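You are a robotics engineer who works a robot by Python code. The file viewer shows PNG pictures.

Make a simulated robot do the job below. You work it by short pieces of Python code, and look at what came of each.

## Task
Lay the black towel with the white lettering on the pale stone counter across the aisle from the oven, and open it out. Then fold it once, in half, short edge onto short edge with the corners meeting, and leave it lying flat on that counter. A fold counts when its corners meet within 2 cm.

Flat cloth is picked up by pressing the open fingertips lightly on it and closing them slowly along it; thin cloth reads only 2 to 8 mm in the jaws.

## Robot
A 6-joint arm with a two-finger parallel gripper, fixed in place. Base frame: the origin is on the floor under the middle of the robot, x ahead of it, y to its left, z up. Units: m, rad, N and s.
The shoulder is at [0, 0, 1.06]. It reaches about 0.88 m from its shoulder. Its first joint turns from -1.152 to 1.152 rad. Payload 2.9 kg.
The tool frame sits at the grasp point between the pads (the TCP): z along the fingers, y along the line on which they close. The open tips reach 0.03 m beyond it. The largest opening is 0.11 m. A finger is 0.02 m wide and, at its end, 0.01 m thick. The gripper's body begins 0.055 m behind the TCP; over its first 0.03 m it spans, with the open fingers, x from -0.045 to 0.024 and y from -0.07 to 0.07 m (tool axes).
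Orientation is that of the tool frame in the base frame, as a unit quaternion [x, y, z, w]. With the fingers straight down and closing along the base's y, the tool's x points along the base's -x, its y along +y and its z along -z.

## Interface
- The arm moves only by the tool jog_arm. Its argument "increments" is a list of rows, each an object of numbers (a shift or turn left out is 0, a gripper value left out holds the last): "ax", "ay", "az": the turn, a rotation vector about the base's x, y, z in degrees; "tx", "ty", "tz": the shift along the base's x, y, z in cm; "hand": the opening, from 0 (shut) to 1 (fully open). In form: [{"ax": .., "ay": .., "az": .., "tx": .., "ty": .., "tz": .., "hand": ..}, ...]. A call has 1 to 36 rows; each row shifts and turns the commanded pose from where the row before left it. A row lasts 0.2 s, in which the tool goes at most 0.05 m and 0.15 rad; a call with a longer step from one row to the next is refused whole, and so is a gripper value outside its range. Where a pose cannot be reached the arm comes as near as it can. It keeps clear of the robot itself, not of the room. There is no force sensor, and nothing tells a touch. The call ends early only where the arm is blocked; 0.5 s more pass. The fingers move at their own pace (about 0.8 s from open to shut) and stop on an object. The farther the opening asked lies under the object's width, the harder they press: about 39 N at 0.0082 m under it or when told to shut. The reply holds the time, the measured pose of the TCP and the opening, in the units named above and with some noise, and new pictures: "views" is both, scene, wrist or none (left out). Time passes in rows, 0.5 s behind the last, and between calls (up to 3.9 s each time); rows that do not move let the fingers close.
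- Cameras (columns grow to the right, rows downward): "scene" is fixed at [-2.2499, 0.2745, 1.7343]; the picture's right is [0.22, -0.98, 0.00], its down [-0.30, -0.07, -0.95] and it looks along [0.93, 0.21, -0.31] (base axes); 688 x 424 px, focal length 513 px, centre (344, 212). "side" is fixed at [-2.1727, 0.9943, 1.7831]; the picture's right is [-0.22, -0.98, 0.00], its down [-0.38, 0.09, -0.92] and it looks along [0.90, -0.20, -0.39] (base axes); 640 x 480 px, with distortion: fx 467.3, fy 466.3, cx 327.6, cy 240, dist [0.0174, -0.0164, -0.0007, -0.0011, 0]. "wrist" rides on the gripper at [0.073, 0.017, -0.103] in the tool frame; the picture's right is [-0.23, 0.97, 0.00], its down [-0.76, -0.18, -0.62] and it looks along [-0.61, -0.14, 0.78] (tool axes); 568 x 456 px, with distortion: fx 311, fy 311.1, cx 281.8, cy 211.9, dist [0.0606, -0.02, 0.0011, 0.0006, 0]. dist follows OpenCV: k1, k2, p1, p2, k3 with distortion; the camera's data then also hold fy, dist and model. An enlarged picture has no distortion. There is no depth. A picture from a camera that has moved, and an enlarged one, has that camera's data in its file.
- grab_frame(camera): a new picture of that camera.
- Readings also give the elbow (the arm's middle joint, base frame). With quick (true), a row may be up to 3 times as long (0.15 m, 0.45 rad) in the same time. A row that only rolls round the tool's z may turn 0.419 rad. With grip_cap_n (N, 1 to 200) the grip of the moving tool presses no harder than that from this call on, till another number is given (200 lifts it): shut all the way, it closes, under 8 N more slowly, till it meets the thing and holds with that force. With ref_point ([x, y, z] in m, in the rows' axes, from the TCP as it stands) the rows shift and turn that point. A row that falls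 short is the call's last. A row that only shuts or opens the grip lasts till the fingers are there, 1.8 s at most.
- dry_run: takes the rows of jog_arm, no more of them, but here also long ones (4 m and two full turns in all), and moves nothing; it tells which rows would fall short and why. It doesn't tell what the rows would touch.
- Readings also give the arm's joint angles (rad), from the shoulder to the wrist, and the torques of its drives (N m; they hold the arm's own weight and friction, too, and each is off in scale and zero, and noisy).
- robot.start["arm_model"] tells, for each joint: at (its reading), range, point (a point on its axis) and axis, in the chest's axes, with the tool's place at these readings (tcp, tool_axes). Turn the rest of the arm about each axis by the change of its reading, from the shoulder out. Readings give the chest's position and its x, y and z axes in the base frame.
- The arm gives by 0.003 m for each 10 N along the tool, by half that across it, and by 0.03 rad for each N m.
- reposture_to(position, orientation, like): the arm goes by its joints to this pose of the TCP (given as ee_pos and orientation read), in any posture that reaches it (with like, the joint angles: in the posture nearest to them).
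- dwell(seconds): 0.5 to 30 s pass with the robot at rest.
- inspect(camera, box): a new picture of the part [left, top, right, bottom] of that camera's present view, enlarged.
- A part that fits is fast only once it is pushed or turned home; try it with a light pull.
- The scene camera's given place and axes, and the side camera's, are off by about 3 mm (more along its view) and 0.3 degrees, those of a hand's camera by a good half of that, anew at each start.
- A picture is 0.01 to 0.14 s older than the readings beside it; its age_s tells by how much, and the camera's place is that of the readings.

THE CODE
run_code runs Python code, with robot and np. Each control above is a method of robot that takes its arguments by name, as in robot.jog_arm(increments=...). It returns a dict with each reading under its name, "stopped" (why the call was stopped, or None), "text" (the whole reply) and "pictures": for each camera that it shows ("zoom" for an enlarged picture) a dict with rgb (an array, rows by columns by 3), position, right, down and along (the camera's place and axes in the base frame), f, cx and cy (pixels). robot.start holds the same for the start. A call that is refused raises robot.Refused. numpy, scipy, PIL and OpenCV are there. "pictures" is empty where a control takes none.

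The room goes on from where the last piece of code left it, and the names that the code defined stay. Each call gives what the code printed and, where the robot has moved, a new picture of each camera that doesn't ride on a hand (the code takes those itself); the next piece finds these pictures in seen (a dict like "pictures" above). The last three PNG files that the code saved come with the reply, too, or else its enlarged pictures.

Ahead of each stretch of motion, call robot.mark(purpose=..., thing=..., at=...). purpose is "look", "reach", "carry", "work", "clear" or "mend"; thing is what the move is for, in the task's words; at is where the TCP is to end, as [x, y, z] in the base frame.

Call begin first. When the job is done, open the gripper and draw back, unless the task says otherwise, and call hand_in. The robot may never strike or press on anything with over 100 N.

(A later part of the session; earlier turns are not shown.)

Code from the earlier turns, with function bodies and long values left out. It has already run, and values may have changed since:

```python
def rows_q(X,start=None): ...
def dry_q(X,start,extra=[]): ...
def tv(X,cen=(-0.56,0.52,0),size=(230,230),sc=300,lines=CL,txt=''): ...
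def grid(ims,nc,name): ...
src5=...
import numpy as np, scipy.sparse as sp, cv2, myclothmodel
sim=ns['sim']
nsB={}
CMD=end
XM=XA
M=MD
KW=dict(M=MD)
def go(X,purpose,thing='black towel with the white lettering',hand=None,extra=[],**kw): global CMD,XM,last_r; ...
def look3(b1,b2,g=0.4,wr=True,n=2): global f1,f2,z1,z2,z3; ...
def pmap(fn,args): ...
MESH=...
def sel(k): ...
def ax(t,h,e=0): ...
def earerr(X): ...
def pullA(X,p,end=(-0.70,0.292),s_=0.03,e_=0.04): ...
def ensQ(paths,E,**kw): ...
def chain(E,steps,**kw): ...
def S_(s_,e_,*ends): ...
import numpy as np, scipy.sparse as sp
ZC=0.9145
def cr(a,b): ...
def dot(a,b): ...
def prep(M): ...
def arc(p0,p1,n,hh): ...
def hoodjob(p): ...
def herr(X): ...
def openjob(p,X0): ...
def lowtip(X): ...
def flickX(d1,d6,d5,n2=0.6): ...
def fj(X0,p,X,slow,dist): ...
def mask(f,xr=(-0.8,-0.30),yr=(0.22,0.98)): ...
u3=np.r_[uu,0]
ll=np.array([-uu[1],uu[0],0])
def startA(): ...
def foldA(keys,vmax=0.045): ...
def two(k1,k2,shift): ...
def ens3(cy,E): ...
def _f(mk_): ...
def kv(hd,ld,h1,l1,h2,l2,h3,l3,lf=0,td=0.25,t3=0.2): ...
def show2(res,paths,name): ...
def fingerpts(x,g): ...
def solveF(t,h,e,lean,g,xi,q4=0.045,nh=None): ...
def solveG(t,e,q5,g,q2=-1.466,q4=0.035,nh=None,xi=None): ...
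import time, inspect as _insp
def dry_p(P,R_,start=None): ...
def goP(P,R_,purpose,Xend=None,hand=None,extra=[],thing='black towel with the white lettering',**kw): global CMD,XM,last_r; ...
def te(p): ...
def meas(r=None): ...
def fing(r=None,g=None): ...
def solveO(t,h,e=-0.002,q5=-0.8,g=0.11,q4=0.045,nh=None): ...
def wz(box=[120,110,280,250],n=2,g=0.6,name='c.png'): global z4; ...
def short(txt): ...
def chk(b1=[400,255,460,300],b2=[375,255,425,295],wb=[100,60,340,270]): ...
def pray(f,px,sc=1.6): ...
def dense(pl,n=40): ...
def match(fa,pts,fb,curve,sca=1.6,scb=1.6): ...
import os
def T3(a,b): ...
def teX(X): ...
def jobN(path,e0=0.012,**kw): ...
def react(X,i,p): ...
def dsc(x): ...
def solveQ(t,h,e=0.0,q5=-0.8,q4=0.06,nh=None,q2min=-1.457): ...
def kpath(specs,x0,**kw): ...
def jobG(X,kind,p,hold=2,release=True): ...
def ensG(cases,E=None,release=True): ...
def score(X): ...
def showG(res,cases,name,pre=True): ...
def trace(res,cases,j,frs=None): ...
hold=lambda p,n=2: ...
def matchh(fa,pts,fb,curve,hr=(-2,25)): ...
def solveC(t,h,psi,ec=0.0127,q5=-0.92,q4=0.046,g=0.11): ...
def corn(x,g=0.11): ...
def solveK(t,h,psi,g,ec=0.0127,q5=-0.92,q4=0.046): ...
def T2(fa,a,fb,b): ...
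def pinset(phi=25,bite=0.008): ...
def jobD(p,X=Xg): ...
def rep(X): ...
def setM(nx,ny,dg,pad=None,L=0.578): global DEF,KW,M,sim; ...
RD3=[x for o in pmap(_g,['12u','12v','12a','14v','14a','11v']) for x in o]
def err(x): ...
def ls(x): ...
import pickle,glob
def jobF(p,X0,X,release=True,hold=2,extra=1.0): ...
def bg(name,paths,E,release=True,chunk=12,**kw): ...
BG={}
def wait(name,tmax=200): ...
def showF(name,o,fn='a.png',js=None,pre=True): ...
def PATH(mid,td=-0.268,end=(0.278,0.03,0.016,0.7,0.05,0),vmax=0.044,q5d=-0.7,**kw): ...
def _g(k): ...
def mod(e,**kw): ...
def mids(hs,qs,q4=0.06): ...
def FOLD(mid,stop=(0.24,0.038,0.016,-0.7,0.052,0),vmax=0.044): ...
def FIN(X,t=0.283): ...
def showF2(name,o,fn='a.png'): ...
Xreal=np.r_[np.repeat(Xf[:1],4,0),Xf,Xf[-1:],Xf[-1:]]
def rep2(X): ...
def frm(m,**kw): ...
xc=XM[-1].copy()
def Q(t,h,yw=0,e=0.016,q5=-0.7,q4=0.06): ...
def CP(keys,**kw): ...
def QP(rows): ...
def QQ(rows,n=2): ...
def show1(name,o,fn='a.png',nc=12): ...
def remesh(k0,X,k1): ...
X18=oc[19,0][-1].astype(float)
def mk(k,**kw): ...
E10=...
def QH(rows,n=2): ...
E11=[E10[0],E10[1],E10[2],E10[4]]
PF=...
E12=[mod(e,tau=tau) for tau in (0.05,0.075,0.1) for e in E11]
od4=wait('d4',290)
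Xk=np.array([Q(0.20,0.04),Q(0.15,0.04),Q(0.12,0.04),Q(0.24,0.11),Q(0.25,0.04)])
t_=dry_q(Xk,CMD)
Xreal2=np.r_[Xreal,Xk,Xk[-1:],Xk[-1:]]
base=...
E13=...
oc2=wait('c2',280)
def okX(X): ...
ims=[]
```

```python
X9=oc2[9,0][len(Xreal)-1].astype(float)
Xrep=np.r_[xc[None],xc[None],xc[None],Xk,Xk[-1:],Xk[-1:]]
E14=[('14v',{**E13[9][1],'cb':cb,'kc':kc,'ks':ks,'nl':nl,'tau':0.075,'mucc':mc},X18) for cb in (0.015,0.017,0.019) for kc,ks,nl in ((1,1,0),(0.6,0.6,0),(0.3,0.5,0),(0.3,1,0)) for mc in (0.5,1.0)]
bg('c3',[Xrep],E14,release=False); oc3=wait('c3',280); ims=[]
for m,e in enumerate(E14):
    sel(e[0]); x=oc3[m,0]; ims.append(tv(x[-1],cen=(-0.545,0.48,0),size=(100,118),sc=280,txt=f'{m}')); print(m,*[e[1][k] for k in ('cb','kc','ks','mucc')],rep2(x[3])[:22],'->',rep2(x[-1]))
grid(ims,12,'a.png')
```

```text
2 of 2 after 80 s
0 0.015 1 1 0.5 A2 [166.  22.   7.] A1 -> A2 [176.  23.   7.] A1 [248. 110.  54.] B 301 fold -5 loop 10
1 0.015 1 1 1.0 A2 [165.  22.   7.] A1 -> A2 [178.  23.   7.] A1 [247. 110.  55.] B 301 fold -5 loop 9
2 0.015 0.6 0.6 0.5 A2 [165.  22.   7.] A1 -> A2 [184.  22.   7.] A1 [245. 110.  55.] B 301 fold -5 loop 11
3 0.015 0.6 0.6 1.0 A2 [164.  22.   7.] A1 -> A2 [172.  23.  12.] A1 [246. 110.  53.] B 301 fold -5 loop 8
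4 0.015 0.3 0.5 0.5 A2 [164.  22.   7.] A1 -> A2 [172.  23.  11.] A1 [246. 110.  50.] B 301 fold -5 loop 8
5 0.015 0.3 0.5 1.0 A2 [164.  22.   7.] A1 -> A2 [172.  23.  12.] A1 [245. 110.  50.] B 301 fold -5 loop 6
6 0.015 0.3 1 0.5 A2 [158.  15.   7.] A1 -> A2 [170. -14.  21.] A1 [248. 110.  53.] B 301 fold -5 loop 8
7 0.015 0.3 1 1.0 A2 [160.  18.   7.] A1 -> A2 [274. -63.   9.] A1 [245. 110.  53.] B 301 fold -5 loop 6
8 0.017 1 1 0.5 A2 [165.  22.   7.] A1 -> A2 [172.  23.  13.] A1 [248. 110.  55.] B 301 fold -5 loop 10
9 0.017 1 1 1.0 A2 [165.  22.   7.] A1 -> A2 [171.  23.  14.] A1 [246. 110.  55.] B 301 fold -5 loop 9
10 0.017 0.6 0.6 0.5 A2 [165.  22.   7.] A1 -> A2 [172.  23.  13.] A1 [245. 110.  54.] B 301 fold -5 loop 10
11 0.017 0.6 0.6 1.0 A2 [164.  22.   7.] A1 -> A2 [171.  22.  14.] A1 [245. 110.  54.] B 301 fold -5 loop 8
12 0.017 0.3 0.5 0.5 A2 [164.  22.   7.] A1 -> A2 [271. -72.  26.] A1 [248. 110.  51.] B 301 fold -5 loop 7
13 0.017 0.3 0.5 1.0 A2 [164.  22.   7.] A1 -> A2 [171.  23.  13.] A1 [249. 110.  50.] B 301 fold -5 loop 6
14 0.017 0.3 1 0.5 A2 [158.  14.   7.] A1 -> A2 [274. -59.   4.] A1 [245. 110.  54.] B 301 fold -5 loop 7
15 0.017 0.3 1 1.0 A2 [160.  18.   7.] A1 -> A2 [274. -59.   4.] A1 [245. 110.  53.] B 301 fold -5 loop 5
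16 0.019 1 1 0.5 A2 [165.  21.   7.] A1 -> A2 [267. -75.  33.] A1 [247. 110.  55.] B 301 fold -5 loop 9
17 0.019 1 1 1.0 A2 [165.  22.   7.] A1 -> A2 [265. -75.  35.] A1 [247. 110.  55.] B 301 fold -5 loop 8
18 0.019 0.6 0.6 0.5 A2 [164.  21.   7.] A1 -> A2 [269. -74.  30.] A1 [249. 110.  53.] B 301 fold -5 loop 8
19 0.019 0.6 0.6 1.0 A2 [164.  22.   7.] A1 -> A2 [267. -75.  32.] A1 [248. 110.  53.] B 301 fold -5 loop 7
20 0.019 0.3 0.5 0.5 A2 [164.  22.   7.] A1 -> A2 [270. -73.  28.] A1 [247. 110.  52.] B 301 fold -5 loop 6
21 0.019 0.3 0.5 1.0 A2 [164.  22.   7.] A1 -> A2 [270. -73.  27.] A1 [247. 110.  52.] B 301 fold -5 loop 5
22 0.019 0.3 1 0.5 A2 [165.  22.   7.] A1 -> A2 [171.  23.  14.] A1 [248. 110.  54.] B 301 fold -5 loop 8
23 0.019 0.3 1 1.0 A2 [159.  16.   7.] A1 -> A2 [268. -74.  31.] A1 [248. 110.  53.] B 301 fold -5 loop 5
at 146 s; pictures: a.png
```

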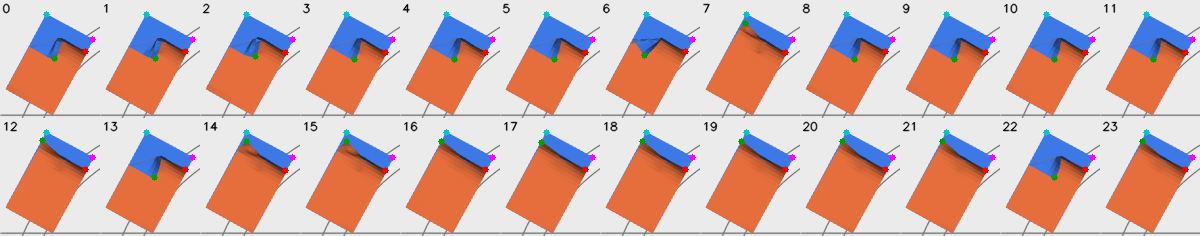

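```python
print(dsc(XM[-1]),CMD[0]); print(len(E14),len(oc3),list(BG))
look3([340,235,455,305],[315,245,415,300])
```

```text
t,e,h [250.  16.  40.] lean 13 side 18 yaw 0 xel 18 q[ 0.73 -1.44  0.06 -0.7  -1.35 -0.95] det 3.9 [-0.496   0.54    0.9822]
24 24 ['b1', 'b2', 'b3', 'b4', 'c1', 'd1', 'd2', 'd3', 'd4', 'c2', 'c3']
at 146 s; pictures: a.png, b.png, c.png
```

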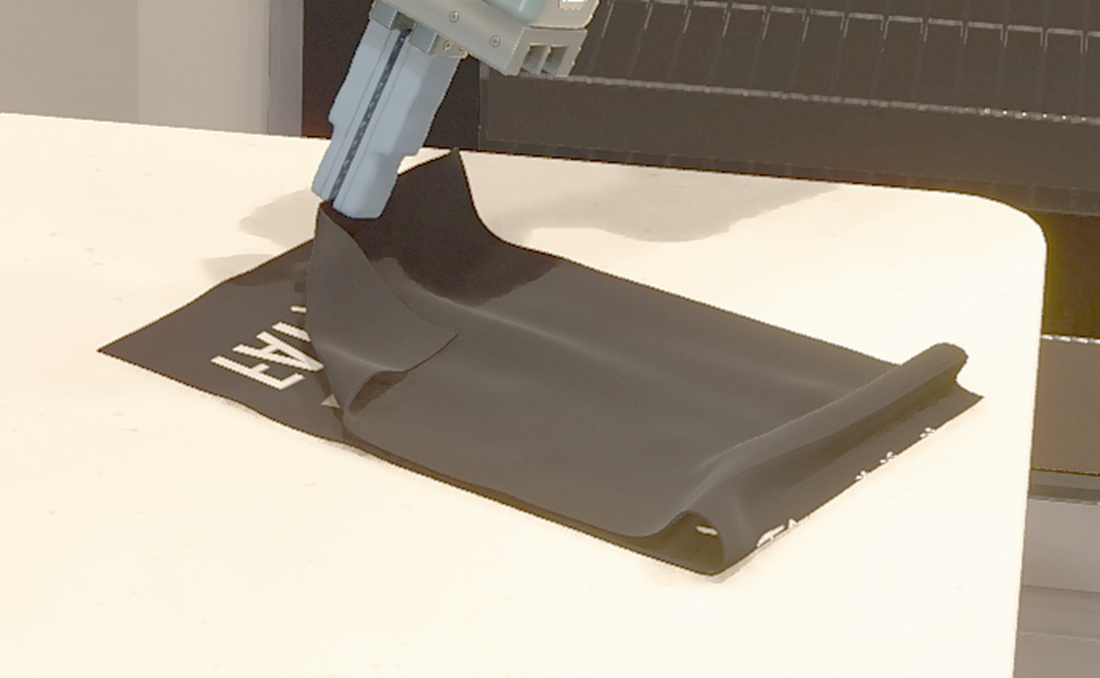

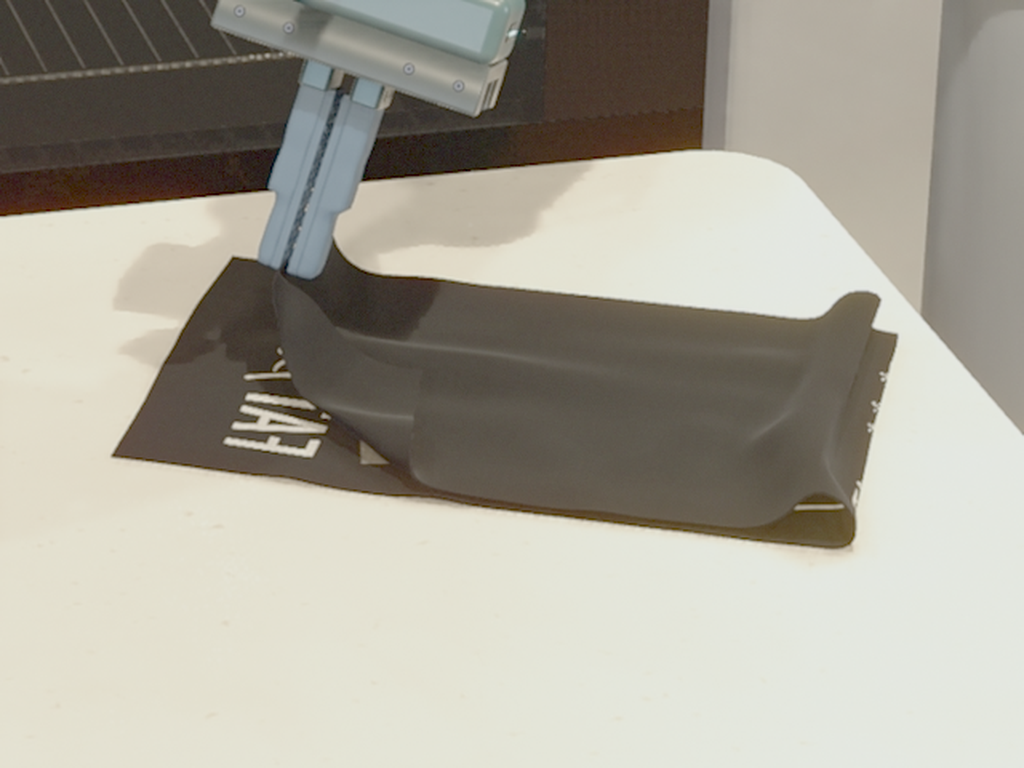

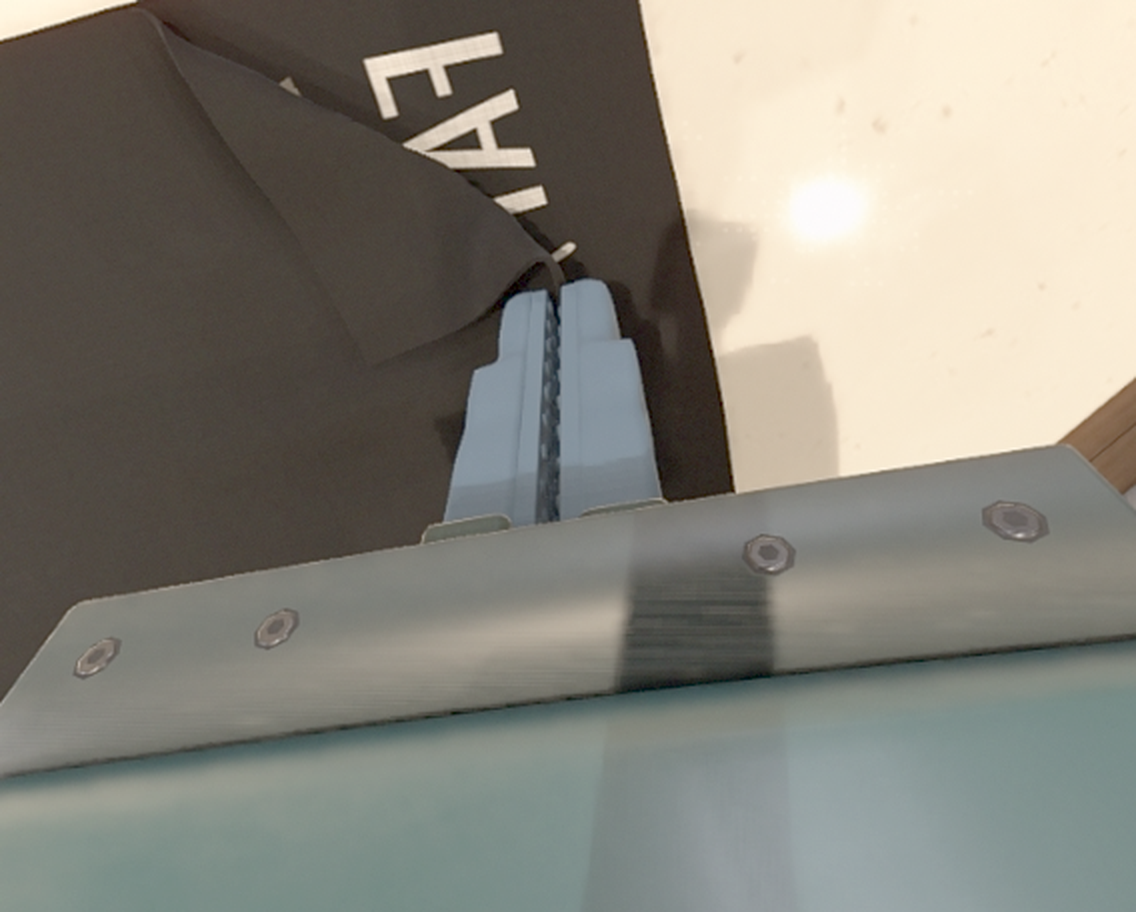

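```python
def st(m,**kw): return (E14[m][0],{**E14[m][1],**kw},oc3[m,0][-1].astype(float))
xc=XM[-1].copy(); PH=np.array([0.25,0.016,0.04,0])   # t,e,h,yaw
def reachA(p):
    a=0.11; h=np.hypot(p[2],0.5*(p[1]-0.016)); return p[0]+np.sqrt(h*h+2*a*h)-a*np.arccosh(1+h/a)
def seg(a,b,v,w):
    n=int(np.ceil(max(np.linalg.norm((b-a)[:3])/v,abs(b[3]-a[3])/w,1e-9))); return [a+(b-a)*(i+1)/n for i in range(n)]
def toX(W,q5=-0.7): return np.array([xc]+[Q(p[0],p[2],p[3],p[1],q5=q5) for p in W])
def okP(p): return reachA(p)<0.29 and p[2]>=0.03 and p[2]<0.26 and -0.07<p[1]<0.11 and p[0]>0.0 and p[2]>=0.03+max(0,np.hypot(*ax(p[0],0,p[1])[:2])-0.775)*0.9
def build(g):
    P0=np.array(g['P0']); W=seg(PH,P0,0.05,22)+[P0]*g['hold']
    for p in g['S']: W.append(np.array(p))
    W+=seg(W[-1],PH,g['vr'],22); return W
def rnd(rs):
    while True:
        P0=np.array([rs.uniform(0.05,0.25),rs.uniform(-0.04,0.08),rs.choice([rs.uniform(0.03,0.08),rs.uniform(0.05,0.2)]),rs.choice([0,rs.uniform(-70,30)])])
        d=rs.randn(3); d*=rs.uniform(0.09,0.135)/np.linalg.norm(d); d=np.r_[d,rs.choice([0,rs.uniform(-20,20)])]
        k=rs.choice([1,2,2,3,4]); S=[P0+d*((i+1)%2)+(np.r_[rs.randn(3)*0.012,0] if i else 0) for i in range(k)]
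        if okP(P0) and all(okP(p) for p in S): return dict(P0=P0,hold=int(rs.rand()<0.3),S=S,vr=rs.choice([0.05,0.12]))
rs=np.random.RandomState(1); G1=[rnd(rs) for _ in range(144)]; t0=time.time(); PG1=[toX(build(g)) for g in G1]; print(time.time()-t0,np.mean([len(p) for p in PG1]))
ES=[st(0),st(10)]
bg('g1',PG1,ES,release=False,chunk=16); og1=wait('g1',240)
```

```text
18.59605860710144 9.270833333333334
4 of 18 after 240 s
at 146 s; pictures: none, as the robot has not moved
```

```python
og1=wait('g1',290)
```

```text
13 of 18 after 290 s
at 146 s; pictures: none, as the robot has not moved
```

```python
og1=wait('g1',290)
```

```text
18 of 18 after 158 s
at 146 s; pictures: none, as the robot has not moved
```

```python
og1=wait('g1',290)
def ears(X):
    Y=teX(X); I=M.I; c=Y[I[0,M.nx//2-1]]
    f=lambda a,s_: np.hypot(a[0]-c[0]-8,a[1]-c[1]-s_)
    return f(Y[I[0,-1]],-97),f(Y[I[0,0]],86),Y[:,0].min()
def gd(g): return f"P0 {(g['P0']*[1e3,1e3,1e3,1]).round(0)} h{g['hold']} S "+' '.join(str((np.array(p)*[1e3,1e3,1e3,1]).round(0)) for p in g['S'])+f" vr {g['vr']}"
sel('14v'); rows_=[]
for j,g in enumerate(G1):
    if all((m,j) in og1 for m in range(2)):
        v=np.array([ears(og1[m,j][-1]) for m in range(2)]); rows_.append((np.sum(v[:,0]<35)+0.5*np.sum(v[:,:2].max(1)<35),j,v))
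rows_.sort(key=lambda x:-x[0]); print(len(rows_),np.unique([x[0] for x in rows_],return_counts=True))
for sc,j,v in rows_[:30]: print(j,sc,v.round(0).tolist(),gd(G1[j]))
```

```text
18 of 18 after 0 s
144 (array([0. , 1. , 1.5, 2. , 2.5, 3. ]), array([80,  6, 43,  1,  4, 10]))
7 3.0 [[20.0, 11.0, -5.0], [12.0, 9.0, -5.0]] P0 [213.  31.  79.  -7.] h0 S [103. -11. 102.  -7.] [227.  30.  52.  -7.] vr 0.12
51 3.0 [[23.0, 17.0, -5.0], [22.0, 13.0, -5.0]] P0 [110.   1.  50. -38.] h1 S [122. -42. 166. -49.] [ 88.   4.  48. -38.] [122. -52. 151. -49.] vr 0.12
60 3.0 [[12.0, 1.0, -5.0], [23.0, 12.0, -5.0]] P0 [ 98. -27.  39. -58.] h1 S [182. -23. 107. -73.] vr 0.12
64 3.0 [[24.0, 12.0, -5.0], [29.0, 12.0, -5.0]] P0 [113.  18.  59.   0.] h0 S [166. -64.  61.  10.] [110.  -1.  51.   0.] vr 0.05
72 3.0 [[21.0, 12.0, -5.0], [18.0, 4.0, 9.0]] P0 [ 63. -12.  45.   1.] h0 S [ 73.  29. 127.  -6.] [ 57. -23.  65.   1.] [ 50.  27. 135.  -6.] [44. -6. 61.  1.] vr 0.12
94 3.0 [[35.0, 3.0, -5.0], [22.0, 11.0, -5.0]] P0 [130. -35.  87. -45.] h1 S [ 64.  39.  57. -44.] [125. -54. 102. -45.] vr 0.12
98 3.0 [[34.0, 8.0, 3.0], [13.0, 15.0, -5.0]] P0 [ 95. -34.  63.   0.] h0 S [143. -68. 170.   0.] [ 97. -23.  66.   0.] vr 0.12
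100 3.0 [[23.0, 9.0, -5.0], [25.0, 10.0, -5.0]] P0 [133.  71.  60.   0.] h0 S [233.  90.  43.   0.] [125.  67.  38.   0.] [237.  84.  33.   0.] [131.  61.  61.   0.] vr 0.12
113 3.0 [[15.0, 11.0, -5.0], [22.0, 10.0, -5.0]] P0 [158.  33.  54. -10.] h0 S [223.  13. 117. -10.] vr 0.05
119 3.0 [[21.0, 11.0, -5.0], [22.0, 10.0, -5.0]] P0 [105.   6. 167.   0.] h0 S [ 11. -43. 240.   0.] vr 0.12
25 2.5 [[20.0, 46.0, -5.0], [16.0, 5.0, -5.0]] P0 [ 56. -19.  90.   0.] h0 S [121.  67. 100.  11.] [ 60. -21.  96.   0.] vr 0.12
73 2.5 [[9.0, 48.0, 9.0], [13.0, 19.0, 9.0]] P0 [216.  15. 119.   4.] h1 S [155.  67. 166.   4.] [218.  28. 115.   4.] vr 0.05
112 2.5 [[13.0, 68.0, 14.0], [21.0, 7.0, -5.0]] P0 [ 95.   4.  38. -15.] h0 S [42. 82. 88. -9.] [100.   6.  39. -15.] [47. 68. 89. -9.] vr 0.05
115 2.5 [[20.0, 130.0, 10.0], [23.0, 11.0, -5.0]] P0 [152.  42.  45.   0.] h1 S [147. -13. 122.   0.] [139.  51.  44.   0.] vr 0.12
38 2.0 [[19.0, 37.0, 10.0], [20.0, 137.0, 5.0]] P0 [127. -17.  34.   0.] h0 S [139. -63. 139.   5.] [116.  11.  66.   0.] vr 0.12
6 1.5 [[14.0, 17.0, 11.0], [117.0, 8.0, -5.0]] P0 [59.  7. 53.  0.] h0 S [  8.  40. 120.   0.] [69. 27. 30.  0.] [ 20.  53. 116.   0.] [60. 10. 46.  0.] vr 0.12
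13 1.5 [[73.0, 10.0, 9.0], [12.0, 10.0, -5.0]] P0 [185. -13. 127.   0.] h1 S [143.  60. 161.   0.] [188. -22. 121.   0.] [156.  58. 143.   0.] [178. -28. 123.   0.] vr 0.05
15 1.5 [[32.0, 21.0, 13.0], [128.0, 12.0, -5.0]] P0 [111.  30.  51.  -5.] h0 S [ 91.  35. 152. -16.] [121.  41.  61.  -5.] [ 86.  48. 145. -16.] vr 0.12
16 1.5 [[20.0, 10.0, -5.0], [128.0, 10.0, -5.0]] P0 [139.  65.  91.   4.] h1 S [193. -23.  62.   7.] vr 0.12
17 1.5 [[32.0, 13.0, -5.0], [144.0, 10.0, -4.0]] P0 [225. -10.  62.   0.] h0 S [103.  -3.  38.  13.] vr 0.05
20 1.5 [[49.0, 120.0, 53.0], [13.0, 11.0, -5.0]] P0 [139.  41.  52.   0.] h0 S [ 64. -53.  84.  11.] [131.  34.  33.   0.] vr 0.12
26 1.5 [[153.0, 9.0, 6.0], [22.0, 11.0, -5.0]] P0 [228.  22.  49.   0.] h0 S [128. -18.  66.   0.] [211.  25.  46.   0.] [127. -21.  71.   0.] vr 0.12
28 1.5 [[128.0, 46.0, 13.0], [22.0, 14.0, -5.0]] P0 [59. -7. 62.  0.] h0 S [114. -39. 146.   0.] [ 58. -18.  51.   0.] vr 0.05
30 1.5 [[99.0, 52.0, 22.0], [22.0, 14.0, 7.0]] P0 [ 92. -34.  58. -42.] h0 S [ 83.   9. 141. -49.] [ 88. -63.  53. -42.] vr 0.12
33 1.5 [[129.0, 14.0, 9.0], [34.0, 12.0, 9.0]] P0 [232.  73.  61.   0.] h0 S [149.   1. 124. -10.] [244.  84.  77.   0.] vr 0.05
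42 1.5 [[128.0, 12.0, -5.0], [12.0, 9.0, -5.0]] P0 [ 67.   8. 114.   0.] h0 S [142.   6.  63. -12.] [ 90.  12. 101.   0.] vr 0.12
43 1.5 [[113.0, 12.0, -5.0], [22.0, 10.0, -5.0]] P0 [120. -14.  85.   2.] h0 S [ 64.  72. 132.   2.] vr 0.12
54 1.5 [[50.0, 20.0, 5.0], [13.0, 9.0, -5.0]] P0 [102.  44.  64.   0.] h1 S [ 45. -41. 100.   0.] vr 0.05
55 1.5 [[37.0, 25.0, 9.0], [12.0, 14.0, -5.0]] P0 [ 95.  -9. 108.  -3.] h1 S [194. -34.  39.  -3.] vr 0.05
56 1.5 [[90.0, 12.0, -5.0], [22.0, 11.0, -5.0]] P0 [130.   5. 116.   0.] h0 S [171. 103. 162.   0.] [137.  12. 132.   0.] vr 0.05
at 146 s; pictures: none, as the robot has not moved
```

```python
top=[7,51,60,64,72,94,98,100,113,119,73,25]
EV=[st(1,tau=0.1),st(2,tau=0.06),st(4,tau=0.09),st(9,tau=0.1),st(8,tau=0.06),st(0,cb=0.013,tau=0.08),('14v',{**E13[7][1]},oc2[7,0][-1].astype(float)),('14v',{**E13[8][1]},oc2[8,0][-1].astype(float))]
bg('g2',[PG1[j] for j in top],EV,release=False,chunk=16); og2=wait('g2',290)
def tab(name,o,labels=None):
    _,paths,E=BG[name]; out=[]
    for j in range(len(paths)):
        v=[]
        for m,e in enumerate(E):
            sel(e[0]); v.append(ears(o[m,j][-1]) if (m,j) in o else (np.nan,)*3)
        v=np.array(v); good=(v[:,0]<45)&(v[:,1]<45); out.append(good.sum()); print(j,'' if labels is None else labels[j],'ok',good.sum(),'outer',v[:,0].round(0).astype(int).tolist(),'inner',v[:,1].round(0).astype(int).tolist(),'fold',v[:,2].round(0).astype(int).tolist())
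    return out
if len(og2)==96: tab('g2',og2,top)
```

```text
6 of 6 after 226 s
0 7 ok 3 outer [74, 28, 127, 33, 134, 77, 70, 30] inner [11, 13, 13, 7, 9, 4, 28, 12] fold [1, -5, -4, -5, 0, 7, 9, 26]
1 51 ok 1 outer [90, 87, 20, 19, 46, 110, 109, 137] inner [0, 6, 151, 17, 10, 14, 49, 5] fold [-5, -5, -4, -5, -1, -1, 9, 26]
2 60 ok 4 outer [34, 75, 109, 10, 23, 16, 93, 109] inner [3, 10, 16, 2, 13, 1, 12, 16] fold [-5, -5, -5, -4, -5, -5, 9, 26]
3 64 ok 4 outer [132, 20, 22, 10, 11, 140, 124, 53] inner [10, 12, 12, 13, 10, 37, 40, 17] fold [-5, -5, -5, -5, -5, 10, 13, 26]
4 72 ok 4 outer [128, 23, 20, 119, 10, 69, 84, 42] inner [20, 13, 3, 8, 18, 33, 4, 19] fold [-5, -5, -5, -5, -5, 10, 9, 27]
5 94 ok 4 outer [21, 111, 22, 14, 31, 82, 54, 99] inner [2, 8, 12, 9, 2, 40, 42, 8] fold [-5, -5, -5, -5, -3, 3, 9, 26]
6 98 ok 3 outer [19, 75, 23, 156, 133, 134, 66, 41] inner [13, 6, 18, 7, 34, 71, 40, 7] fold [-5, 9, -5, 10, 10, 10, 9, 24]
7 100 ok 1 outer [140, 109, 128, 96, 37, 126, 123, 111] inner [1, 13, 6, 4, 8, 10, 23, 44] fold [1, -5, -5, -5, -5, -5, 10, 32]
8 113 ok 2 outer [112, 107, 128, 23, 11, 116, 111, 105] inner [11, 13, 10, 6, 9, 13, 23, 5] fold [-5, -3, -5, -5, -5, -4, 9, 26]
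9 119 ok 2 outer [94, 135, 85, 17, 13, 121, 89, 106] inner [144, 147, 157, 4, 21, 35, 22, 8] fold [-5, -2, 11, -5, -5, 18, 11, 26]
10 73 ok 0 outer [125, 86, 78, 99, 53, 74, 70, 122] inner [36, 41, 45, 3, 66, 55, 8, 18] fold [9, 9, 10, 10, 19, 9, 9, 26]
11 25 ok 1 outer [97, 119, 11, 89, 98, 113, 115, 104] inner [8, 15, 10, 12, 11, 7, 26, 5] fold [-5, -4, -5, -5, -5, -5, 10, 26]
at 146 s; pictures: none, as the robot has not moved
```

```python
MESH['top']=(14,20,1,None,19*0.578/40); MESH['top13']=(13,19,1,None,18*0.578/38)
def crop(e,k='top',**kw):
    X=e[2] if k=='top' else remesh('14v',e[2],'13v'); n=MESH[k][0]*MESH[k][1]; X=X[:n].copy(); X[:,2]=np.maximum(X[:,2]-0.003*np.clip((ZC+0.03-X[:,2])/0.02,0,1),ZC+0.0015); return (k,{**e[1],'mu':e[1]['mucc'],**kw},X)
ET=[crop(st(0,mucc=0.65)),crop(st(10,mucc=0.65)),crop(st(9,mucc=0.9,tau=0.09)),crop(st(0,cb=0.013,mucc=0.65))]
def loopP(tb,eo,h,tf,yw,hb=None,v=0.05,ef=None):
    hb=h if hb is None else hb; ef=eo if ef is None else ef
    K=[PH,np.array([tb+0.02,0.016,hb,0.5*yw]),np.array([tb,0.6*eo,h,yw]),np.array([tb+0.5*(tf-tb),eo,h,yw]),np.array([tf,0.7*ef,0.8*h,0.7*yw]),PH]
    K=np.array(K); s_=np.r_[0,np.cumsum(np.maximum(np.linalg.norm(np.diff(K[:,:3],axis=0),axis=1)/v,np.abs(np.diff(K[:,3]))/22))]
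    from scipy.interpolate import PchipInterpolator
    return list(PchipInterpolator(s_,K)(np.linspace(0,s_[-1],int(np.ceil(s_[-1]))+1))[1:])
import itertools
L1=[c for c in itertools.product((0.09,0.14),(-0.05,-0.10),(0.075,0.105,0.14),(0.2,),(0,-50))]
PL1=[toX(loopP(*c)) for c in L1]+[np.array([xc]*8),np.r_[xc[None],Xk]]
bg('l1',PL1,ET,release=False,chunk=26); ol1=wait('l1',280); tab('l1',ol1,L1+['hold','flick']);
```

```text
4 of 4 after 74 s
0 (0.09, -0.05, 0.075, 0.2, 0) ok 2 outer [43, 17, 39, 47] inner [132, 7, 17, 19] fold [16, 2, 1, 5]
1 (0.09, -0.05, 0.075, 0.2, -50) ok 1 outer [13, 7, 51, 86] inner [107, 15, 7, 97] fold [19, 8, 8, 21]
2 (0.09, -0.05, 0.105, 0.2, 0) ok 1 outer [113, 107, 11, 55] inner [155, 12, 9, 23] fold [1, 11, 1, 3]
3 (0.09, -0.05, 0.105, 0.2, -50) ok 1 outer [99, 108, 26, 75] inner [40, 9, 37, 142] fold [10, 7, 0, 17]
4 (0.09, -0.05, 0.14, 0.2, 0) ok 0 outer [65, 95, 89, 98] inner [75, 17, 18, 82] fold [2, 17, 10, 7]
5 (0.09, -0.05, 0.14, 0.2, -50) ok 0 outer [63, 76, 9, 103] inner [103, 14, 85, 120] fold [5, 14, 3, 20]
6 (0.09, -0.1, 0.075, 0.2, 0) ok 0 outer [52, 48, 45, 61] inner [64, 100, 134, 88] fold [37, 31, 20, 41]
7 (0.09, -0.1, 0.075, 0.2, -50) ok 0 outer [76, 47, 22, 55] inner [17, 153, 121, 68] fold [48, 27, 39, 9]
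8 (0.09, -0.1, 0.105, 0.2, 0) ok 0 outer [70, 47, 47, 56] inner [18, 167, 57, 120] fold [28, 13, 6, 22]
9 (0.09, -0.1, 0.105, 0.2, -50) ok 0 outer [103, 103, 132, 22] inner [68, 39, 18, 93] fold [17, 30, 25, 28]
10 (0.09, -0.1, 0.14, 0.2, 0) ok 0 outer [22, 138, 120, 100] inner [101, 102, 105, 96] fold [13, 21, 13, 15]
11 (0.09, -0.1, 0.14, 0.2, -50) ok 0 outer [38, 4, 50, 35] inner [78, 96, 69, 65] fold [12, 8, 6, 18]
12 (0.14, -0.05, 0.075, 0.2, 0) ok 3 outer [25, 37, 51, 26] inner [9, 3, 107, 31] fold [6, 11, 2, 1]
13 (0.14, -0.05, 0.075, 0.2, -50) ok 1 outer [131, 67, 82, 32] inner [8, 11, 8, 11] fold [17, 9, 8, 2]
14 (0.14, -0.05, 0.105, 0.2, 0) ok 1 outer [111, 105, 15, 78] inner [20, 36, 38, 130] fold [4, 9, 1, 18]
15 (0.14, -0.05, 0.105, 0.2, -50) ok 2 outer [120, 18, 39, 34] inner [19, 15, 20, 49] fold [7, 8, 9, 11]
16 (0.14, -0.05, 0.14, 0.2, 0) ok 0 outer [106, 101, 128, 109] inner [69, 34, 22, 117] fold [5, -7, -7, 4]
17 (0.14, -0.05, 0.14, 0.2, -50) ok 0 outer [112, 82, 120, 105] inner [50, 75, 74, 56] fold [13, 2, 1, 11]
18 (0.14, -0.1, 0.075, 0.2, 0) ok 0 outer [19, 80, 51, 80] inner [129, 49, 82, 87] fold [34, 15, 21, 5]
19 (0.14, -0.1, 0.075, 0.2, -50) ok 0 outer [43, 12, 28, 47] inner [54, 132, 162, 92] fold [36, 23, 11, 14]
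20 (0.14, -0.1, 0.105, 0.2, 0) ok 0 outer [134, 79, 128, 91] inner [43, 97, 48, 59] fold [14, -1, 8, 28]
21 (0.14, -0.1, 0.105, 0.2, -50) ok 0 outer [39, 17, 15, 93] inner [71, 171, 148, 110] fold [2, 2, 19, 12]
22 (0.14, -0.1, 0.14, 0.2, 0) ok 0 outer [85, 96, 96, 85] inner [114, 85, 84, 97] fold [14, 7, -7, 4]
23 (0.14, -0.1, 0.14, 0.2, -50) ok 0 outer [70, 64, 71, 93] inner [104, 57, 142, 144] fold [7, 5, 20, 27]
24 hold ok 0 outer [125, 127, 128, 125] inner [12, 11, 10, 14] fold [-3, -3, -4, -3]
25 flick ok 0 outer [123, 127, 128, 126] inner [11, 9, 10, 15] fold [-3, -2, -4, -2]
at 146 s; pictures: none, as the robot has not moved
```

```python
from scipy.interpolate import PchipInterpolator
def smooth(K,v=0.045,w=20):
    K=np.array(K,float); s_=np.r_[0,np.cumsum(np.maximum(np.linalg.norm(np.diff(K[:,:3],axis=0),axis=1)/v,np.abs(np.diff(K[:,3]))/w)+1e-6)]
    return list(PchipInterpolator(s_,K)(np.linspace(0,s_[-1],int(np.ceil(s_[-1]-1e-3))+1))[1:])
L2=list(itertools.product((0.02,-0.04,-0.10),(0.04,0.07,0.10,0.13)))
PL2=[toX(smooth([PH,(0.16,0.016,0.5*(hb+0.04)+0.01,0),(0.08,0.014,hb,0),(tb,0.012,hb,0)])) for tb,hb in L2]
bg('l2',PL2,ET,release=False,chunk=24); ol2=wait('l2',280)
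def view3(X,txt='',sz=(150,118),sc=430):
    c=X[M.I[0,M.nx//2]]; vw=-0.75*ll+0.45*u3+np.array([0,0,-0.45]); vw/=np.linalg.norm(vw); rt=np.cross(vw,[0,0,1]); rt/=np.linalg.norm(rt); up=np.cross(rt,vw)
    im=M.draw(X,rt,up,ax(np.clip(te(c)[0,0]+0.04,0.03,0.17),0.04,0.01),sc,sz,()); cv2.putText(im,txt,(2,12),0,0.38,(0,0,0),1,16); return im
ims=[]
for j in range(len(PL2)):
    for m,e in enumerate(ET):
        sel(e[0]); X=ol2[m,j][-1]; Y=teX(X); c=Y[M.I[0,6]]; ims.append(view3(X,f'{j} {1e3*earerr(X):.0f}'))
        if m==0: print(j,L2[j],end=' ')
        print((Y[M.I[0,-1]]-c).round(0),(Y[M.I[0,0]]-c).round(0),end=' | ' if m<3 else '\n')
grid(ims,8,'a.png')
```

```text
2 of 2 after 26 s
0 (0.02, 0.04) [ 49. -15. -44.] [-27.  73. -24.] | [-17. -72. -44.] [-27.  62. -44.] | [ 34. -41. -44.] [-30.  72. -29.] | [ 57.  12. -44.] [-37.  67. -32.]
1 (0.02, 0.07) [ 25. -24. -74.] [-27.  34. -62.] | [-22. -49. -76.] [-31.  65. -38.] | [ -4. -51. -74.] [-24.  77. -21.] | [ 39.  -3. -73.] [-21.  26. -61.]
2 (0.02, 0.1) [-18.   3. -84.] [-24.  77. -17.] | [-13.   1. -86.] [-46.  38. -53.] | [ -9.  -6. -88.] [-43.  60. -33.] | [ -3.   2. -87.] [-47.  31. -46.]
3 (0.02, 0.13) [-14.   4. -84.] [-36.  74. -15.] | [-17.   2. -85.] [-54.  33. -47.] | [-14.   1. -86.] [-47.  58. -35.] | [-12.  12. -77.] [-27.  -7. -48.]
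4 (-0.04, 0.04) [ 50. -14. -44.] [-25.  80.  -8.] | [-18. -69. -47.] [-27.  70. -35.] | [ 37. -36. -44.] [-21.  79. -19.] | [ 57.   9. -45.] [-30.  72. -30.]
5 (-0.04, 0.07) [ 21. -22. -77.] [-26.  27. -64.] | [-25. -46. -77.] [-32.  37. -60.] | [ 11. -42. -77.] [-29.  69. -33.] | [ 22. -20. -77.] [-18.  13. -67.]
6 (-0.04, 0.1) [-11.  -4. -88.] [-45.  48. -40.] | [-19.   5. -85.] [-42.  28. -58.] | [ -6.   3. -87.] [-36.  28. -60.] | [-24.   7. -82.] [-41.  15. -54.]
7 (-0.04, 0.13) [-16.   3. -85.] [-51.  43. -38.] | [-33.  -5. -80.] [-49.   4. -54.] | [-10.   4. -86.] [-45.  37. -51.] | [-26.  11. -77.] [-45.   2. -46.]
8 (-0.1, 0.04) [ 49.  -7. -49.] [-23.  75. -27.] | [-14. -64. -63.] [-12.  83.  -9.] | [ 36. -36. -49.] [-17.  81. -19.] | [ 49.  -7. -49.] [-24.  59. -46.]
9 (-0.1, 0.07) [  4. -28. -88.] [-26.  22. -65.] | [-20. -38. -83.] [-28.  33. -62.] | [  8. -22. -87.] [-27.  76. -23.] | [  6.   8. -85.] [-36.  35. -51.]
10 (-0.1, 0.1) [-26.  13. -78.] [-21.  79. -12.] | [-32. -23. -81.] [-37.  17. -64.] | [-23.  12. -80.] [-36.  69. -25.] | [ -7.   4. -86.] [-42.  35. -50.]
11 (-0.1, 0.13) [-24.   9. -80.] [-23.  77. -15.] | [-24.  -3. -83.] [-45.  32. -56.] | [-29.  -7. -81.] [-44.  24. -58.] | [-13.  13. -77.] [-45. -10. -43.]
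at 146 s; pictures: a.png
```

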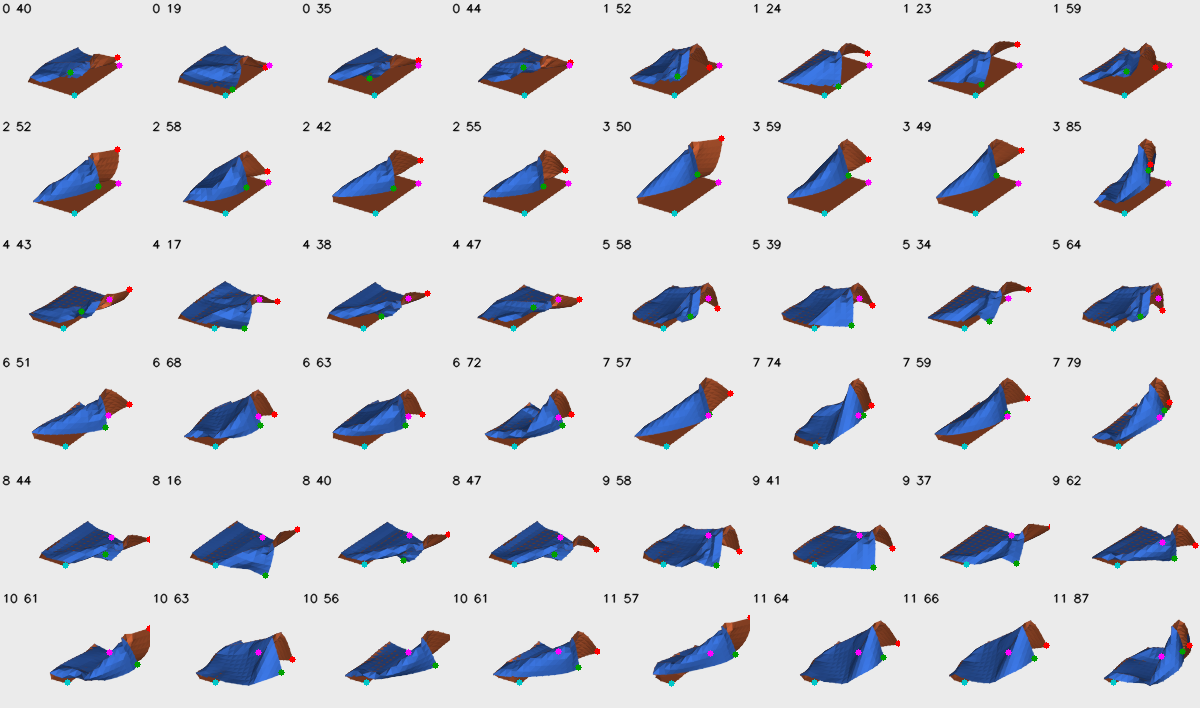

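```python
def topscore(X,X0):
    eo,ei,f=ears(X); Y=teX(X); Y0=teX(X0); I=M.I; dev=np.abs(np.r_[Y[I[8:,0],1]-Y0[I[8:,0],1],Y[I[8:,-1],1]-Y0[I[8:,-1],1]]).mean()
    return np.exp(-(eo/45)**3)*np.exp(-(ei/45)**3)*np.exp(-(dev/14)**2)*np.exp(-(max(0,Y[I[-1],0].mean()-25)/10)**2),eo,ei,dev,Y[I[-1],0].mean()
X0S=[crop(st(m))[2] for m in (0,1,2,3,4,8,9,10,11)]
def rmodel(rs):
    kc,ks=[(1,1),(0.6,0.6),(0.8,1),(0.4,0.6)][rs.randint(4)]; mu=rs.uniform(0.5,1.0)
    return dict(cb=rs.uniform(0.0135,0.0175),kc=kc,ks=ks,nl=0,mu=mu,mucc=mu,phi=25,tau=rs.uniform(0.045,0.085)),X0S[rs.randint(len(X0S))]
def valid(W):
    A=np.r_[PH[None],W]; d=np.diff(A,axis=0); return all(okP(p) for p in W) and np.linalg.norm(d[:,:3],axis=1).max()<0.14 and np.abs(d[:,3]).max()<19 and len(W)<=11
def mutate(W,rs,sg):
    for _ in range(200):
        V=W[:-1].copy(); u=rs.rand()
        if u<0.15 and len(V)>2: V=np.delete(V,rs.randint(len(V)),0)
        elif u<0.3: i=rs.randint(len(V)); V=np.insert(V,i,(V[i]+(V[i-1] if i else PH))/2,0)
        n=rs.randn(len(V),4)+0.7*rs.randn(4); V+=n*np.array([1,1,0.8,400])*sg*rs.choice([0.5,1,1.6]); V[:,2]=np.maximum(V[:,2],0.032); V=np.r_[V,PH[None]]
        if valid(V): return V
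    return W
def evalW(Ws,K,seed):
    sel('top'); rs=np.random.RandomState(seed); jobs=[]
    for W in Ws:
        X=toX(W)
        for k in range(K): p,X0=rmodel(rs); jobs.append(jobF(p,X0,X,release=False,hold=1))
    o=[]
    for c in range(0,len(jobs),32): o+=[topscore(x[-1],j['X0']) for x,j in zip(sim(jobs[c:c+32],dt=0.00025,**KW),jobs[c:c+32])]
    return list(np.nan_to_num(np.array(o)).reshape(len(Ws),K,-1))
def evolve(name,seeds,gens,seed=0,sg=0.011):
    rs=np.random.RandomState(seed); pop=[dict(W=W,r=np.zeros((0,5)),fam=i) for i,W in enumerate(seeds)]; val=lambda c:(c['r'][:,0].sum()+0.25*4)/(len(c['r'])+4)
    new=pop
    for g in range(gens):
        if os.path.exists(f'/tmp/{name}.stop'): break
        if g:
            pop.sort(key=lambda c:-val(c)); par=[]; cnt={}
            for c in pop:
                if cnt.get(c['fam'],0)<(3 if g<5 else 6) and len(par)<12: par.append(c); cnt[c['fam']]=cnt.get(c['fam'],0)+1
            kids=[dict(W=mutate(c['W'],rs,sg),r=np.zeros((0,5)),fam=c['fam']) for c in [par[int(len(par)*rs.rand()**1.5)] for _ in range(48)]]; pop+=kids
            new=kids+[c for c in pop[:24] if len(c['r'])<40][:16]
        new=sorted(new,key=lambda c:len(c['W'])); parts=[new[0::2],new[1::2]]
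        R=pmap(lambda a: evalW([c['W'] for c in parts[a]],4,seed*1000+2*g+a),[0,1])
        for a in (0,1):
            for c,r_ in zip(parts[a],R[a]): c['r']=np.r_[c['r'],r_]
        pickle.dump((g,pop),open(f'/tmp/{name}.tmp','wb')); os.rename(f'/tmp/{name}.tmp',f'/tmp/{name}.pop')
def spawn(fn):
    pid=os.fork()
    if pid==0:
        try:
            if os.fork()==0:
                try: fn()
                except Exception as e:
                    import traceback; open('/tmp/spawn.err','w').write(traceback.format_exc())
        finally: os._exit(0)
    os.waitpid(pid,0)
def pop_show(name,n=10,nmin=8,sleep=0):
    time.sleep(sleep)
    if os.path.exists('/tmp/spawn.err'): print(open('/tmp/spawn.err').read())
    if not os.path.exists(f'/tmp/{name}.pop'): print('none yet'); return
    g,pop=pickle.load(open(f'/tmp/{name}.pop','rb')); pop.sort(key=lambda c:-(c['r'][:,0].sum()+1)/(len(c['r'])+4)); print('gen',g,len(pop),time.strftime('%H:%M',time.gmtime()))
    for c in [c for c in pop if len(c['r'])>=nmin][:n]: print(c['fam'],len(c['r']),'%.2f'%c['r'][:,0].mean(),'outer ok %.2f'%(c['r'][:,1]<45).mean(),' '.join(str((p*[1e3,1e3,1e3,1]).round(0).astype(int)).replace('  ',' ') for p in c['W'][:-1]))
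    return pop
seeds=[np.array(build(G1[j])) for j in (7,51,60,64,72,94,98,113,119,25,112,115,38,100,15,16,42,43,55)]+[np.array(loopP(0.14,-0.05,0.075,0.2,0,v=v)) for v in (0.05,0.07,0.09)]+[np.array(loopP(0.09,-0.05,0.075,0.2,0,v=0.06))]
seeds+=[np.array(W,float) for W in ([(0.2,0.03,0.05,0),(0.15,0.05,0.06,0),(0.19,-0.06,0.09,0),(0.22,0.03,0.035,0),PH],[(0.2,0.0,0.06,0),(0.16,-0.03,0.08,0),(0.19,-0.06,0.085,0),(0.20,-0.02,0.05,0),(0.21,0.025,0.035,0),PH],[(0.19,0.016,0.06,0),(0.12,0.016,0.09,0),(0.20,-0.06,0.08,0),(0.22,0.03,0.035,0),PH])]
for f in glob.glob('/tmp/ev1.*')+glob.glob('/tmp/spawn.err'): os.remove(f)
spawn(lambda: evolve('ev1',seeds,14)); pop=pop_show('ev1',nmin=4,sleep=240)
```

```text
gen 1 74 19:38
18 4 0.81 outer ok 1.00 [214 15 59  0] [166  4 69 -3] [127 -10 84 -8] [ 93 -21 94 -4] [ 97 -15 100 -3] [198 -32 36 -4] [222 -3 34 -4]
18 8 0.63 outer ok 0.75 [211 10 57 -1] [172  4 74 -1] [134 -3 91 -2] [ 95 -9 108 -3] [ 95 -9 108 -3] [194 -34 39 -3] [222 -9 39 -1]
5 4 0.74 outer ok 1.00 [208 -2 51 -16] [167 -20 72 -33] [128 -45 92 -47] [126 -52 92 -43] [ 62 30 50 -44] [124 -58 98 -46] [169 -40 84 -28] [216 -10 57 -15]
20 4 0.67 outer ok 1.00 [202 19 78  0] [124 17 71 -3] [154 -53 73  8] [193 -12 54  4]
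0 4 0.63 outer ok 0.75 [235 14 46  3] [213 32 59  7] [227 -2 51  1] [106 -2 69 -3] [205 -5 41  4]
9 4 0.56 outer ok 0.75 [208 17 32 11] [215 -16 39  8] [141 -13 65  7] [132 18 77 10] [ 87 -33 50 17] [133 73 88 14] [83 -7 84 12] [161 22 66 10]
9 4 0.56 outer ok 0.75 [224 13 44  2] [169  9 60  3] [133  0 68 -3] [97 -7 81 -2] [ 60 -17 81 -3] [129 72 99 12] [ 57 -23 99  2] [159 11 67 -1]
2 4 0.55 outer ok 0.75 [212  5 40 -15] [174 -6 40 -29] [136 -16 39 -44] [ 98 -27 39 -58] [ 98 -27 39 -58] [182 -23 107 -73] [199 -13 91 -55] [216 -4 74 -37] [233  6 57 -18]
7 8 0.45 outer ok 0.50 [204 25 47 -5] [158 33 54 -10] [223 13 117 -10] [236 14 79 -5]
4 4 0.49 outer ok 0.50 [200 12 37 -3] [154  1 42  1] [112 -5 38 -3] [ 67 -16 43  0] [ 70 29 126 -4] [ 59 -21 67  1] [ 53 17 132 -11] [44 -9 60 2] [150  5 46  5]
at 146 s; pictures: none, as the robot has not moved
```

```python
pop=pop_show('ev1',n=3,sleep=290)
```

```text
gen 3 170 19:43
18 12 0.77 outer ok 0.92 [214 15 59  0] [166  4 69 -3] [127 -10 84 -8] [ 93 -21 94 -4] [ 97 -15 100 -3] [198 -32 36 -4] [222 -3 34 -4]
18 8 0.79 outer ok 1.00 [218 24 64  3] [171  0 77 -4] [130 -2 93 -8] [ 92  2 102 -5] [103 -18 104 -2] [ 94 -7 103 -8] [192 -30 44 -3] [238  5 42 -3]
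18 8 0.70 outer ok 0.88 [209 10 54 -2] [180  4 70 -1] [129 -12 78 -8] [ 98 -33 83 -3] [103 -27 105 -7] [205 -36 34 -6] [219 -4 32 -5]
at 146 s; pictures: none, as the robot has not moved
```

```python
pop=pop_show('ev1',n=3,sleep=290)
```

```text
gen 6 314 19:48
5 8 0.85 outer ok 1.00 [204  9 67 -16] [170 -27 73 -30] [150 -45 88 -37] [143 -52 98 -43] [123 -55 95 -46] [ 75 20 60 -40] [129 -56 116 -44] [177 -37 92 -27] [210  3 71 -9]
18 20 0.71 outer ok 0.85 [220 12 50  0] [158  4 60  0] [141 -8 86 -8] [ 91 -18 100  2] [103 -8 90 -2] [192 -28 44 -2] [223 -4 41 -3]
18 20 0.65 outer ok 0.80 [222 16 56 -1] [175  4 68 -3] [136 -14 88 -11] [ 97 -22 98 -8] [106 -8 104 -3] [203 -27 34 -4] [228 -6 33 -4]
at 146 s; pictures: none, as the robot has not moved
```

```python
pop=pop_show('ev1',n=3,sleep=290)
```

```text
gen 8 410 19:53
5 16 0.76 outer ok 0.88 [204  9 67 -16] [170 -27 73 -30] [150 -45 88 -37] [143 -52 98 -43] [123 -55 95 -46] [ 75 20 60 -40] [129 -56 116 -44] [177 -37 92 -27] [210  3 71 -9]
18 28 0.70 outer ok 0.86 [220 12 50  0] [158  4 60  0] [141 -8 86 -8] [ 91 -18 100  2] [103 -8 90 -2] [192 -28 44 -2] [223 -4 41 -3]
18 8 0.78 outer ok 0.88 [215 11 60 -3] [172  4 67 -3] [137 -5 84 -11] [ 93 -29 105 -10] [109 -11 105  2] [203 -28 32 -2] [214 -4 38 -3]
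at 146 s; pictures: none, as the robot has not moved
```

```python
pop=pop_show('ev1',n=12,sleep=290)
```

```text
gen 10 506 19:58
5 24 0.72 outer ok 0.83 [204  9 67 -16] [170 -27 73 -30] [150 -45 88 -37] [143 -52 98 -43] [123 -55 95 -46] [ 75 20 60 -40] [129 -56 116 -44] [177 -37 92 -27] [210  3 71 -9]
18 20 0.69 outer ok 0.90 [222  1 54  2] [164 -13 66  7] [113 -28 114  6] [109 -30 81 -3] [193 -30 58 -2] [233 -8 44  2]
18 36 0.64 outer ok 0.83 [220 12 50  0] [158  4 60  0] [141 -8 86 -8] [ 91 -18 100  2] [103 -8 90 -2] [192 -28 44 -2] [223 -4 41 -3]
18 36 0.64 outer ok 0.92 [209 10 54 -2] [180  4 70 -1] [129 -12 78 -8] [ 98 -33 83 -3] [103 -27 105 -7] [205 -36 34 -6] [219 -4 32 -5]
18 40 0.61 outer ok 0.82 [214 15 59  0] [166  4 69 -3] [127 -10 84 -8] [ 93 -21 94 -4] [ 97 -15 100 -3] [198 -32 36 -4] [222 -3 34 -4]
5 12 0.68 outer ok 0.83 [220 24 65 -18] [176 -23 61 -29] [156 -42 81 -35] [147 -46 93 -40] [131 -51 88 -47] [ 76 27 49 -38] [125 -44 92 -42] [184 -17 96 -25] [214  8 70 -7]
18 12 0.67 outer ok 0.83 [189 45 56  4] [185 -10 68 -3] [134  1 92 -14] [110 -25 94 -14] [ 97  6 112 -2] [197 -25 40 -4] [210  1 33 -4]
18 16 0.63 outer ok 0.81 [215 11 60 -3] [172  4 67 -3] [137 -5 84 -11] [ 93 -29 105 -10] [109 -11 105  2] [203 -28 32 -2] [214 -4 38 -3]
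18 36 0.59 outer ok 0.78 [222 16 56 -1] [175  4 68 -3] [136 -14 88 -11] [ 97 -22 98 -8] [106 -8 104 -3] [203 -27 34 -4] [228 -6 33 -4]
20 8 0.69 outer ok 0.88 [202 -1 79 -4] [182 34 90 -4] [78 -6 81 -2] [104 -65 90 -2] [178 -15 76  3]
20 12 0.62 outer ok 0.83 [214  3 68 -2] [188 30 67 -3] [111  0 65  0] [134 -60 68  4] [192 -20 56  1]
5 40 0.55 outer ok 0.75 [208 -2 51 -16] [167 -20 72 -33] [128 -45 92 -47] [126 -52 92 -43] [ 62 30 50 -44] [124 -58 98 -46] [169 -40 84 -28] [216 -10 57 -15]
at 146 s; pictures: none, as the robot has not moved
```

```python
open('/tmp/ev1.stop','w').close(); pop=pop_show('ev1',n=8,nmin=16,sleep=130)
cand=[c for c in pop if len(c['r'])>=16][:7]
Wm=np.array([(0.214,0.013,0.056,0),(0.168,0.004,0.067,-2),(0.132,-0.010,0.084,-7),(0.095,-0.022,0.095,-4),(0.102,-0.014,0.100,-3),(0.198,-0.031,0.037,-3),(0.222,-0.004,0.036,-3),PH])
CW=[c['W'] for c in cand]+[Wm]
EV2=EV+[st(0,tau=0.055),st(10,tau=0.055),('13v',{**E13[12][1],'cb':0.015,'kc':0.6,'ks':0.6,'tau':0.06},remesh('14v',oc3[2,0][-1].astype(float),'13v')),st(3,tau=0.07,mucc=1.2,mu=0.6)]
bg('v1',[toX(W) for W in CW],EV2,release=False,chunk=16)
```

```text
gen 11 554 20:00
5 28 0.69 outer ok 0.82 [204  9 67 -16] [170 -27 73 -30] [150 -45 88 -37] [143 -52 98 -43] [123 -55 95 -46] [ 75 20 60 -40] [129 -56 116 -44] [177 -37 92 -27] [210  3 71 -9]
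18 40 0.66 outer ok 0.85 [220 12 50  0] [158  4 60  0] [141 -8 86 -8] [ 91 -18 100  2] [103 -8 90 -2] [192 -28 44 -2] [223 -4 41 -3]
18 24 0.67 outer ok 0.92 [222  1 54  2] [164 -13 66  7] [113 -28 114  6] [109 -30 81 -3] [193 -30 58 -2] [233 -8 44  2]
18 40 0.62 outer ok 0.80 [222 16 56 -1] [175  4 68 -3] [136 -14 88 -11] [ 97 -22 98 -8] [106 -8 104 -3] [203 -27 34 -4] [228 -6 33 -4]
5 16 0.66 outer ok 0.81 [220 24 65 -18] [176 -23 61 -29] [156 -42 81 -35] [147 -46 93 -40] [131 -51 88 -47] [ 76 27 49 -38] [125 -44 92 -42] [184 -17 96 -25] [214  8 70 -7]
18 40 0.61 outer ok 0.90 [209 10 54 -2] [180  4 70 -1] [129 -12 78 -8] [ 98 -33 83 -3] [103 -27 105 -7] [205 -36 34 -6] [219 -4 32 -5]
18 40 0.61 outer ok 0.82 [214 15 59  0] [166  4 69 -3] [127 -10 84 -8] [ 93 -21 94 -4] [ 97 -15 100 -3] [198 -32 36 -4] [222 -3 34 -4]
18 16 0.62 outer ok 0.75 [189 45 56  4] [185 -10 68 -3] [134  1 92 -14] [110 -25 94 -14] [ 97  6 112 -2] [197 -25 40 -4] [210  1 33 -4]
at 146 s; pictures: none, as the robot has not moved
```

```python
ov1=wait('v1',295)
if len(ov1)==len(CW)*len(EV2): tab('v1',ov1,[c['fam'] for c in cand]+['mean']); show1('v1',ov1)
```

```text
5 of 7 after 296 s
at 146 s; pictures: none, as the robot has not moved
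```

```python
ov1=wait('v1',200)
if len(ov1)==len(CW)*len(EV2): tab('v1',ov1,[c['fam'] for c in cand]+['mean']); show1('v1',ov1)
```

```text
7 of 7 after 0 s
0 5 ok 7 outer [21, 14, 34, 14, 15, 89, 96, 129, 21, 15, 49, 71] inner [5, 23, 6, 11, 12, 16, 26, 13, 11, 12, 21, 9] fold [-5, -5, -5, -5, -5, -5, 9, 26, -5, -5, 3, -5]
1 18 ok 7 outer [26, 20, 23, 35, 10, 44, 115, 122, 107, 12, 98, 23] inner [142, 17, 9, 16, 13, 33, 5, 66, 5, 15, 12, 10] fold [10, -5, -5, 10, -5, 7, 9, 27, 5, -5, 3, -5]
2 18 ok 9 outer [64, 22, 15, 25, 11, 22, 80, 95, 32, 21, 18, 18] inner [81, 17, 14, 5, 11, 2, 139, 9, 12, 13, 18, 3] fold [-4, -5, -4, -1, -5, -3, 16, 27, -5, -5, -5, -3]
3 18 ok 8 outer [19, 21, 23, 12, 13, 112, 106, 77, 21, 11, 19, 95] inner [12, 15, 15, 3, 15, 17, 68, 14, 12, 9, 17, 121] fold [-5, -5, -5, -4, 5, -5, 23, 26, 0, -5, -5, -5]
4 5 ok 7 outer [11, 91, 22, 8, 3, 133, 105, 136, 21, 23, 65, 20] inner [7, 18, 1, 14, 8, 24, 23, 25, 7, 13, 13, 0] fold [-5, -5, -5, -4, -5, -4, 10, 26, -3, -5, 2, -5]
5 18 ok 9 outer [70, 12, 43, 12, 11, 93, 30, 85, 17, 26, 15, 21] inner [11, 42, 13, 13, 12, 28, 22, 22, 11, 5, 18, 38] fold [-5, 10, -5, -5, -5, 9, 9, 26, -5, 0, -1, -2]
6 18 ok 5 outer [113, 23, 22, 13, 8, 79, 91, 81, 50, 24, 45, 57] inner [17, 18, 11, 6, 13, 51, 13, 8, 19, 19, 18, 17] fold [-4, -5, -5, -3, -5, 10, 9, 26, 4, 10, -4, -5]
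7 mean ok 9 outer [83, 30, 23, 7, 20, 17, 78, 32, 19, 41, 16, 25] inner [8, 18, 12, 4, 13, 9, 14, 19, 17, 6, 19, 129] fold [7, 10, -5, -3, -5, -5, 9, 27, -5, -5, -4, -5]
at 146 s; pictures: a.png
```

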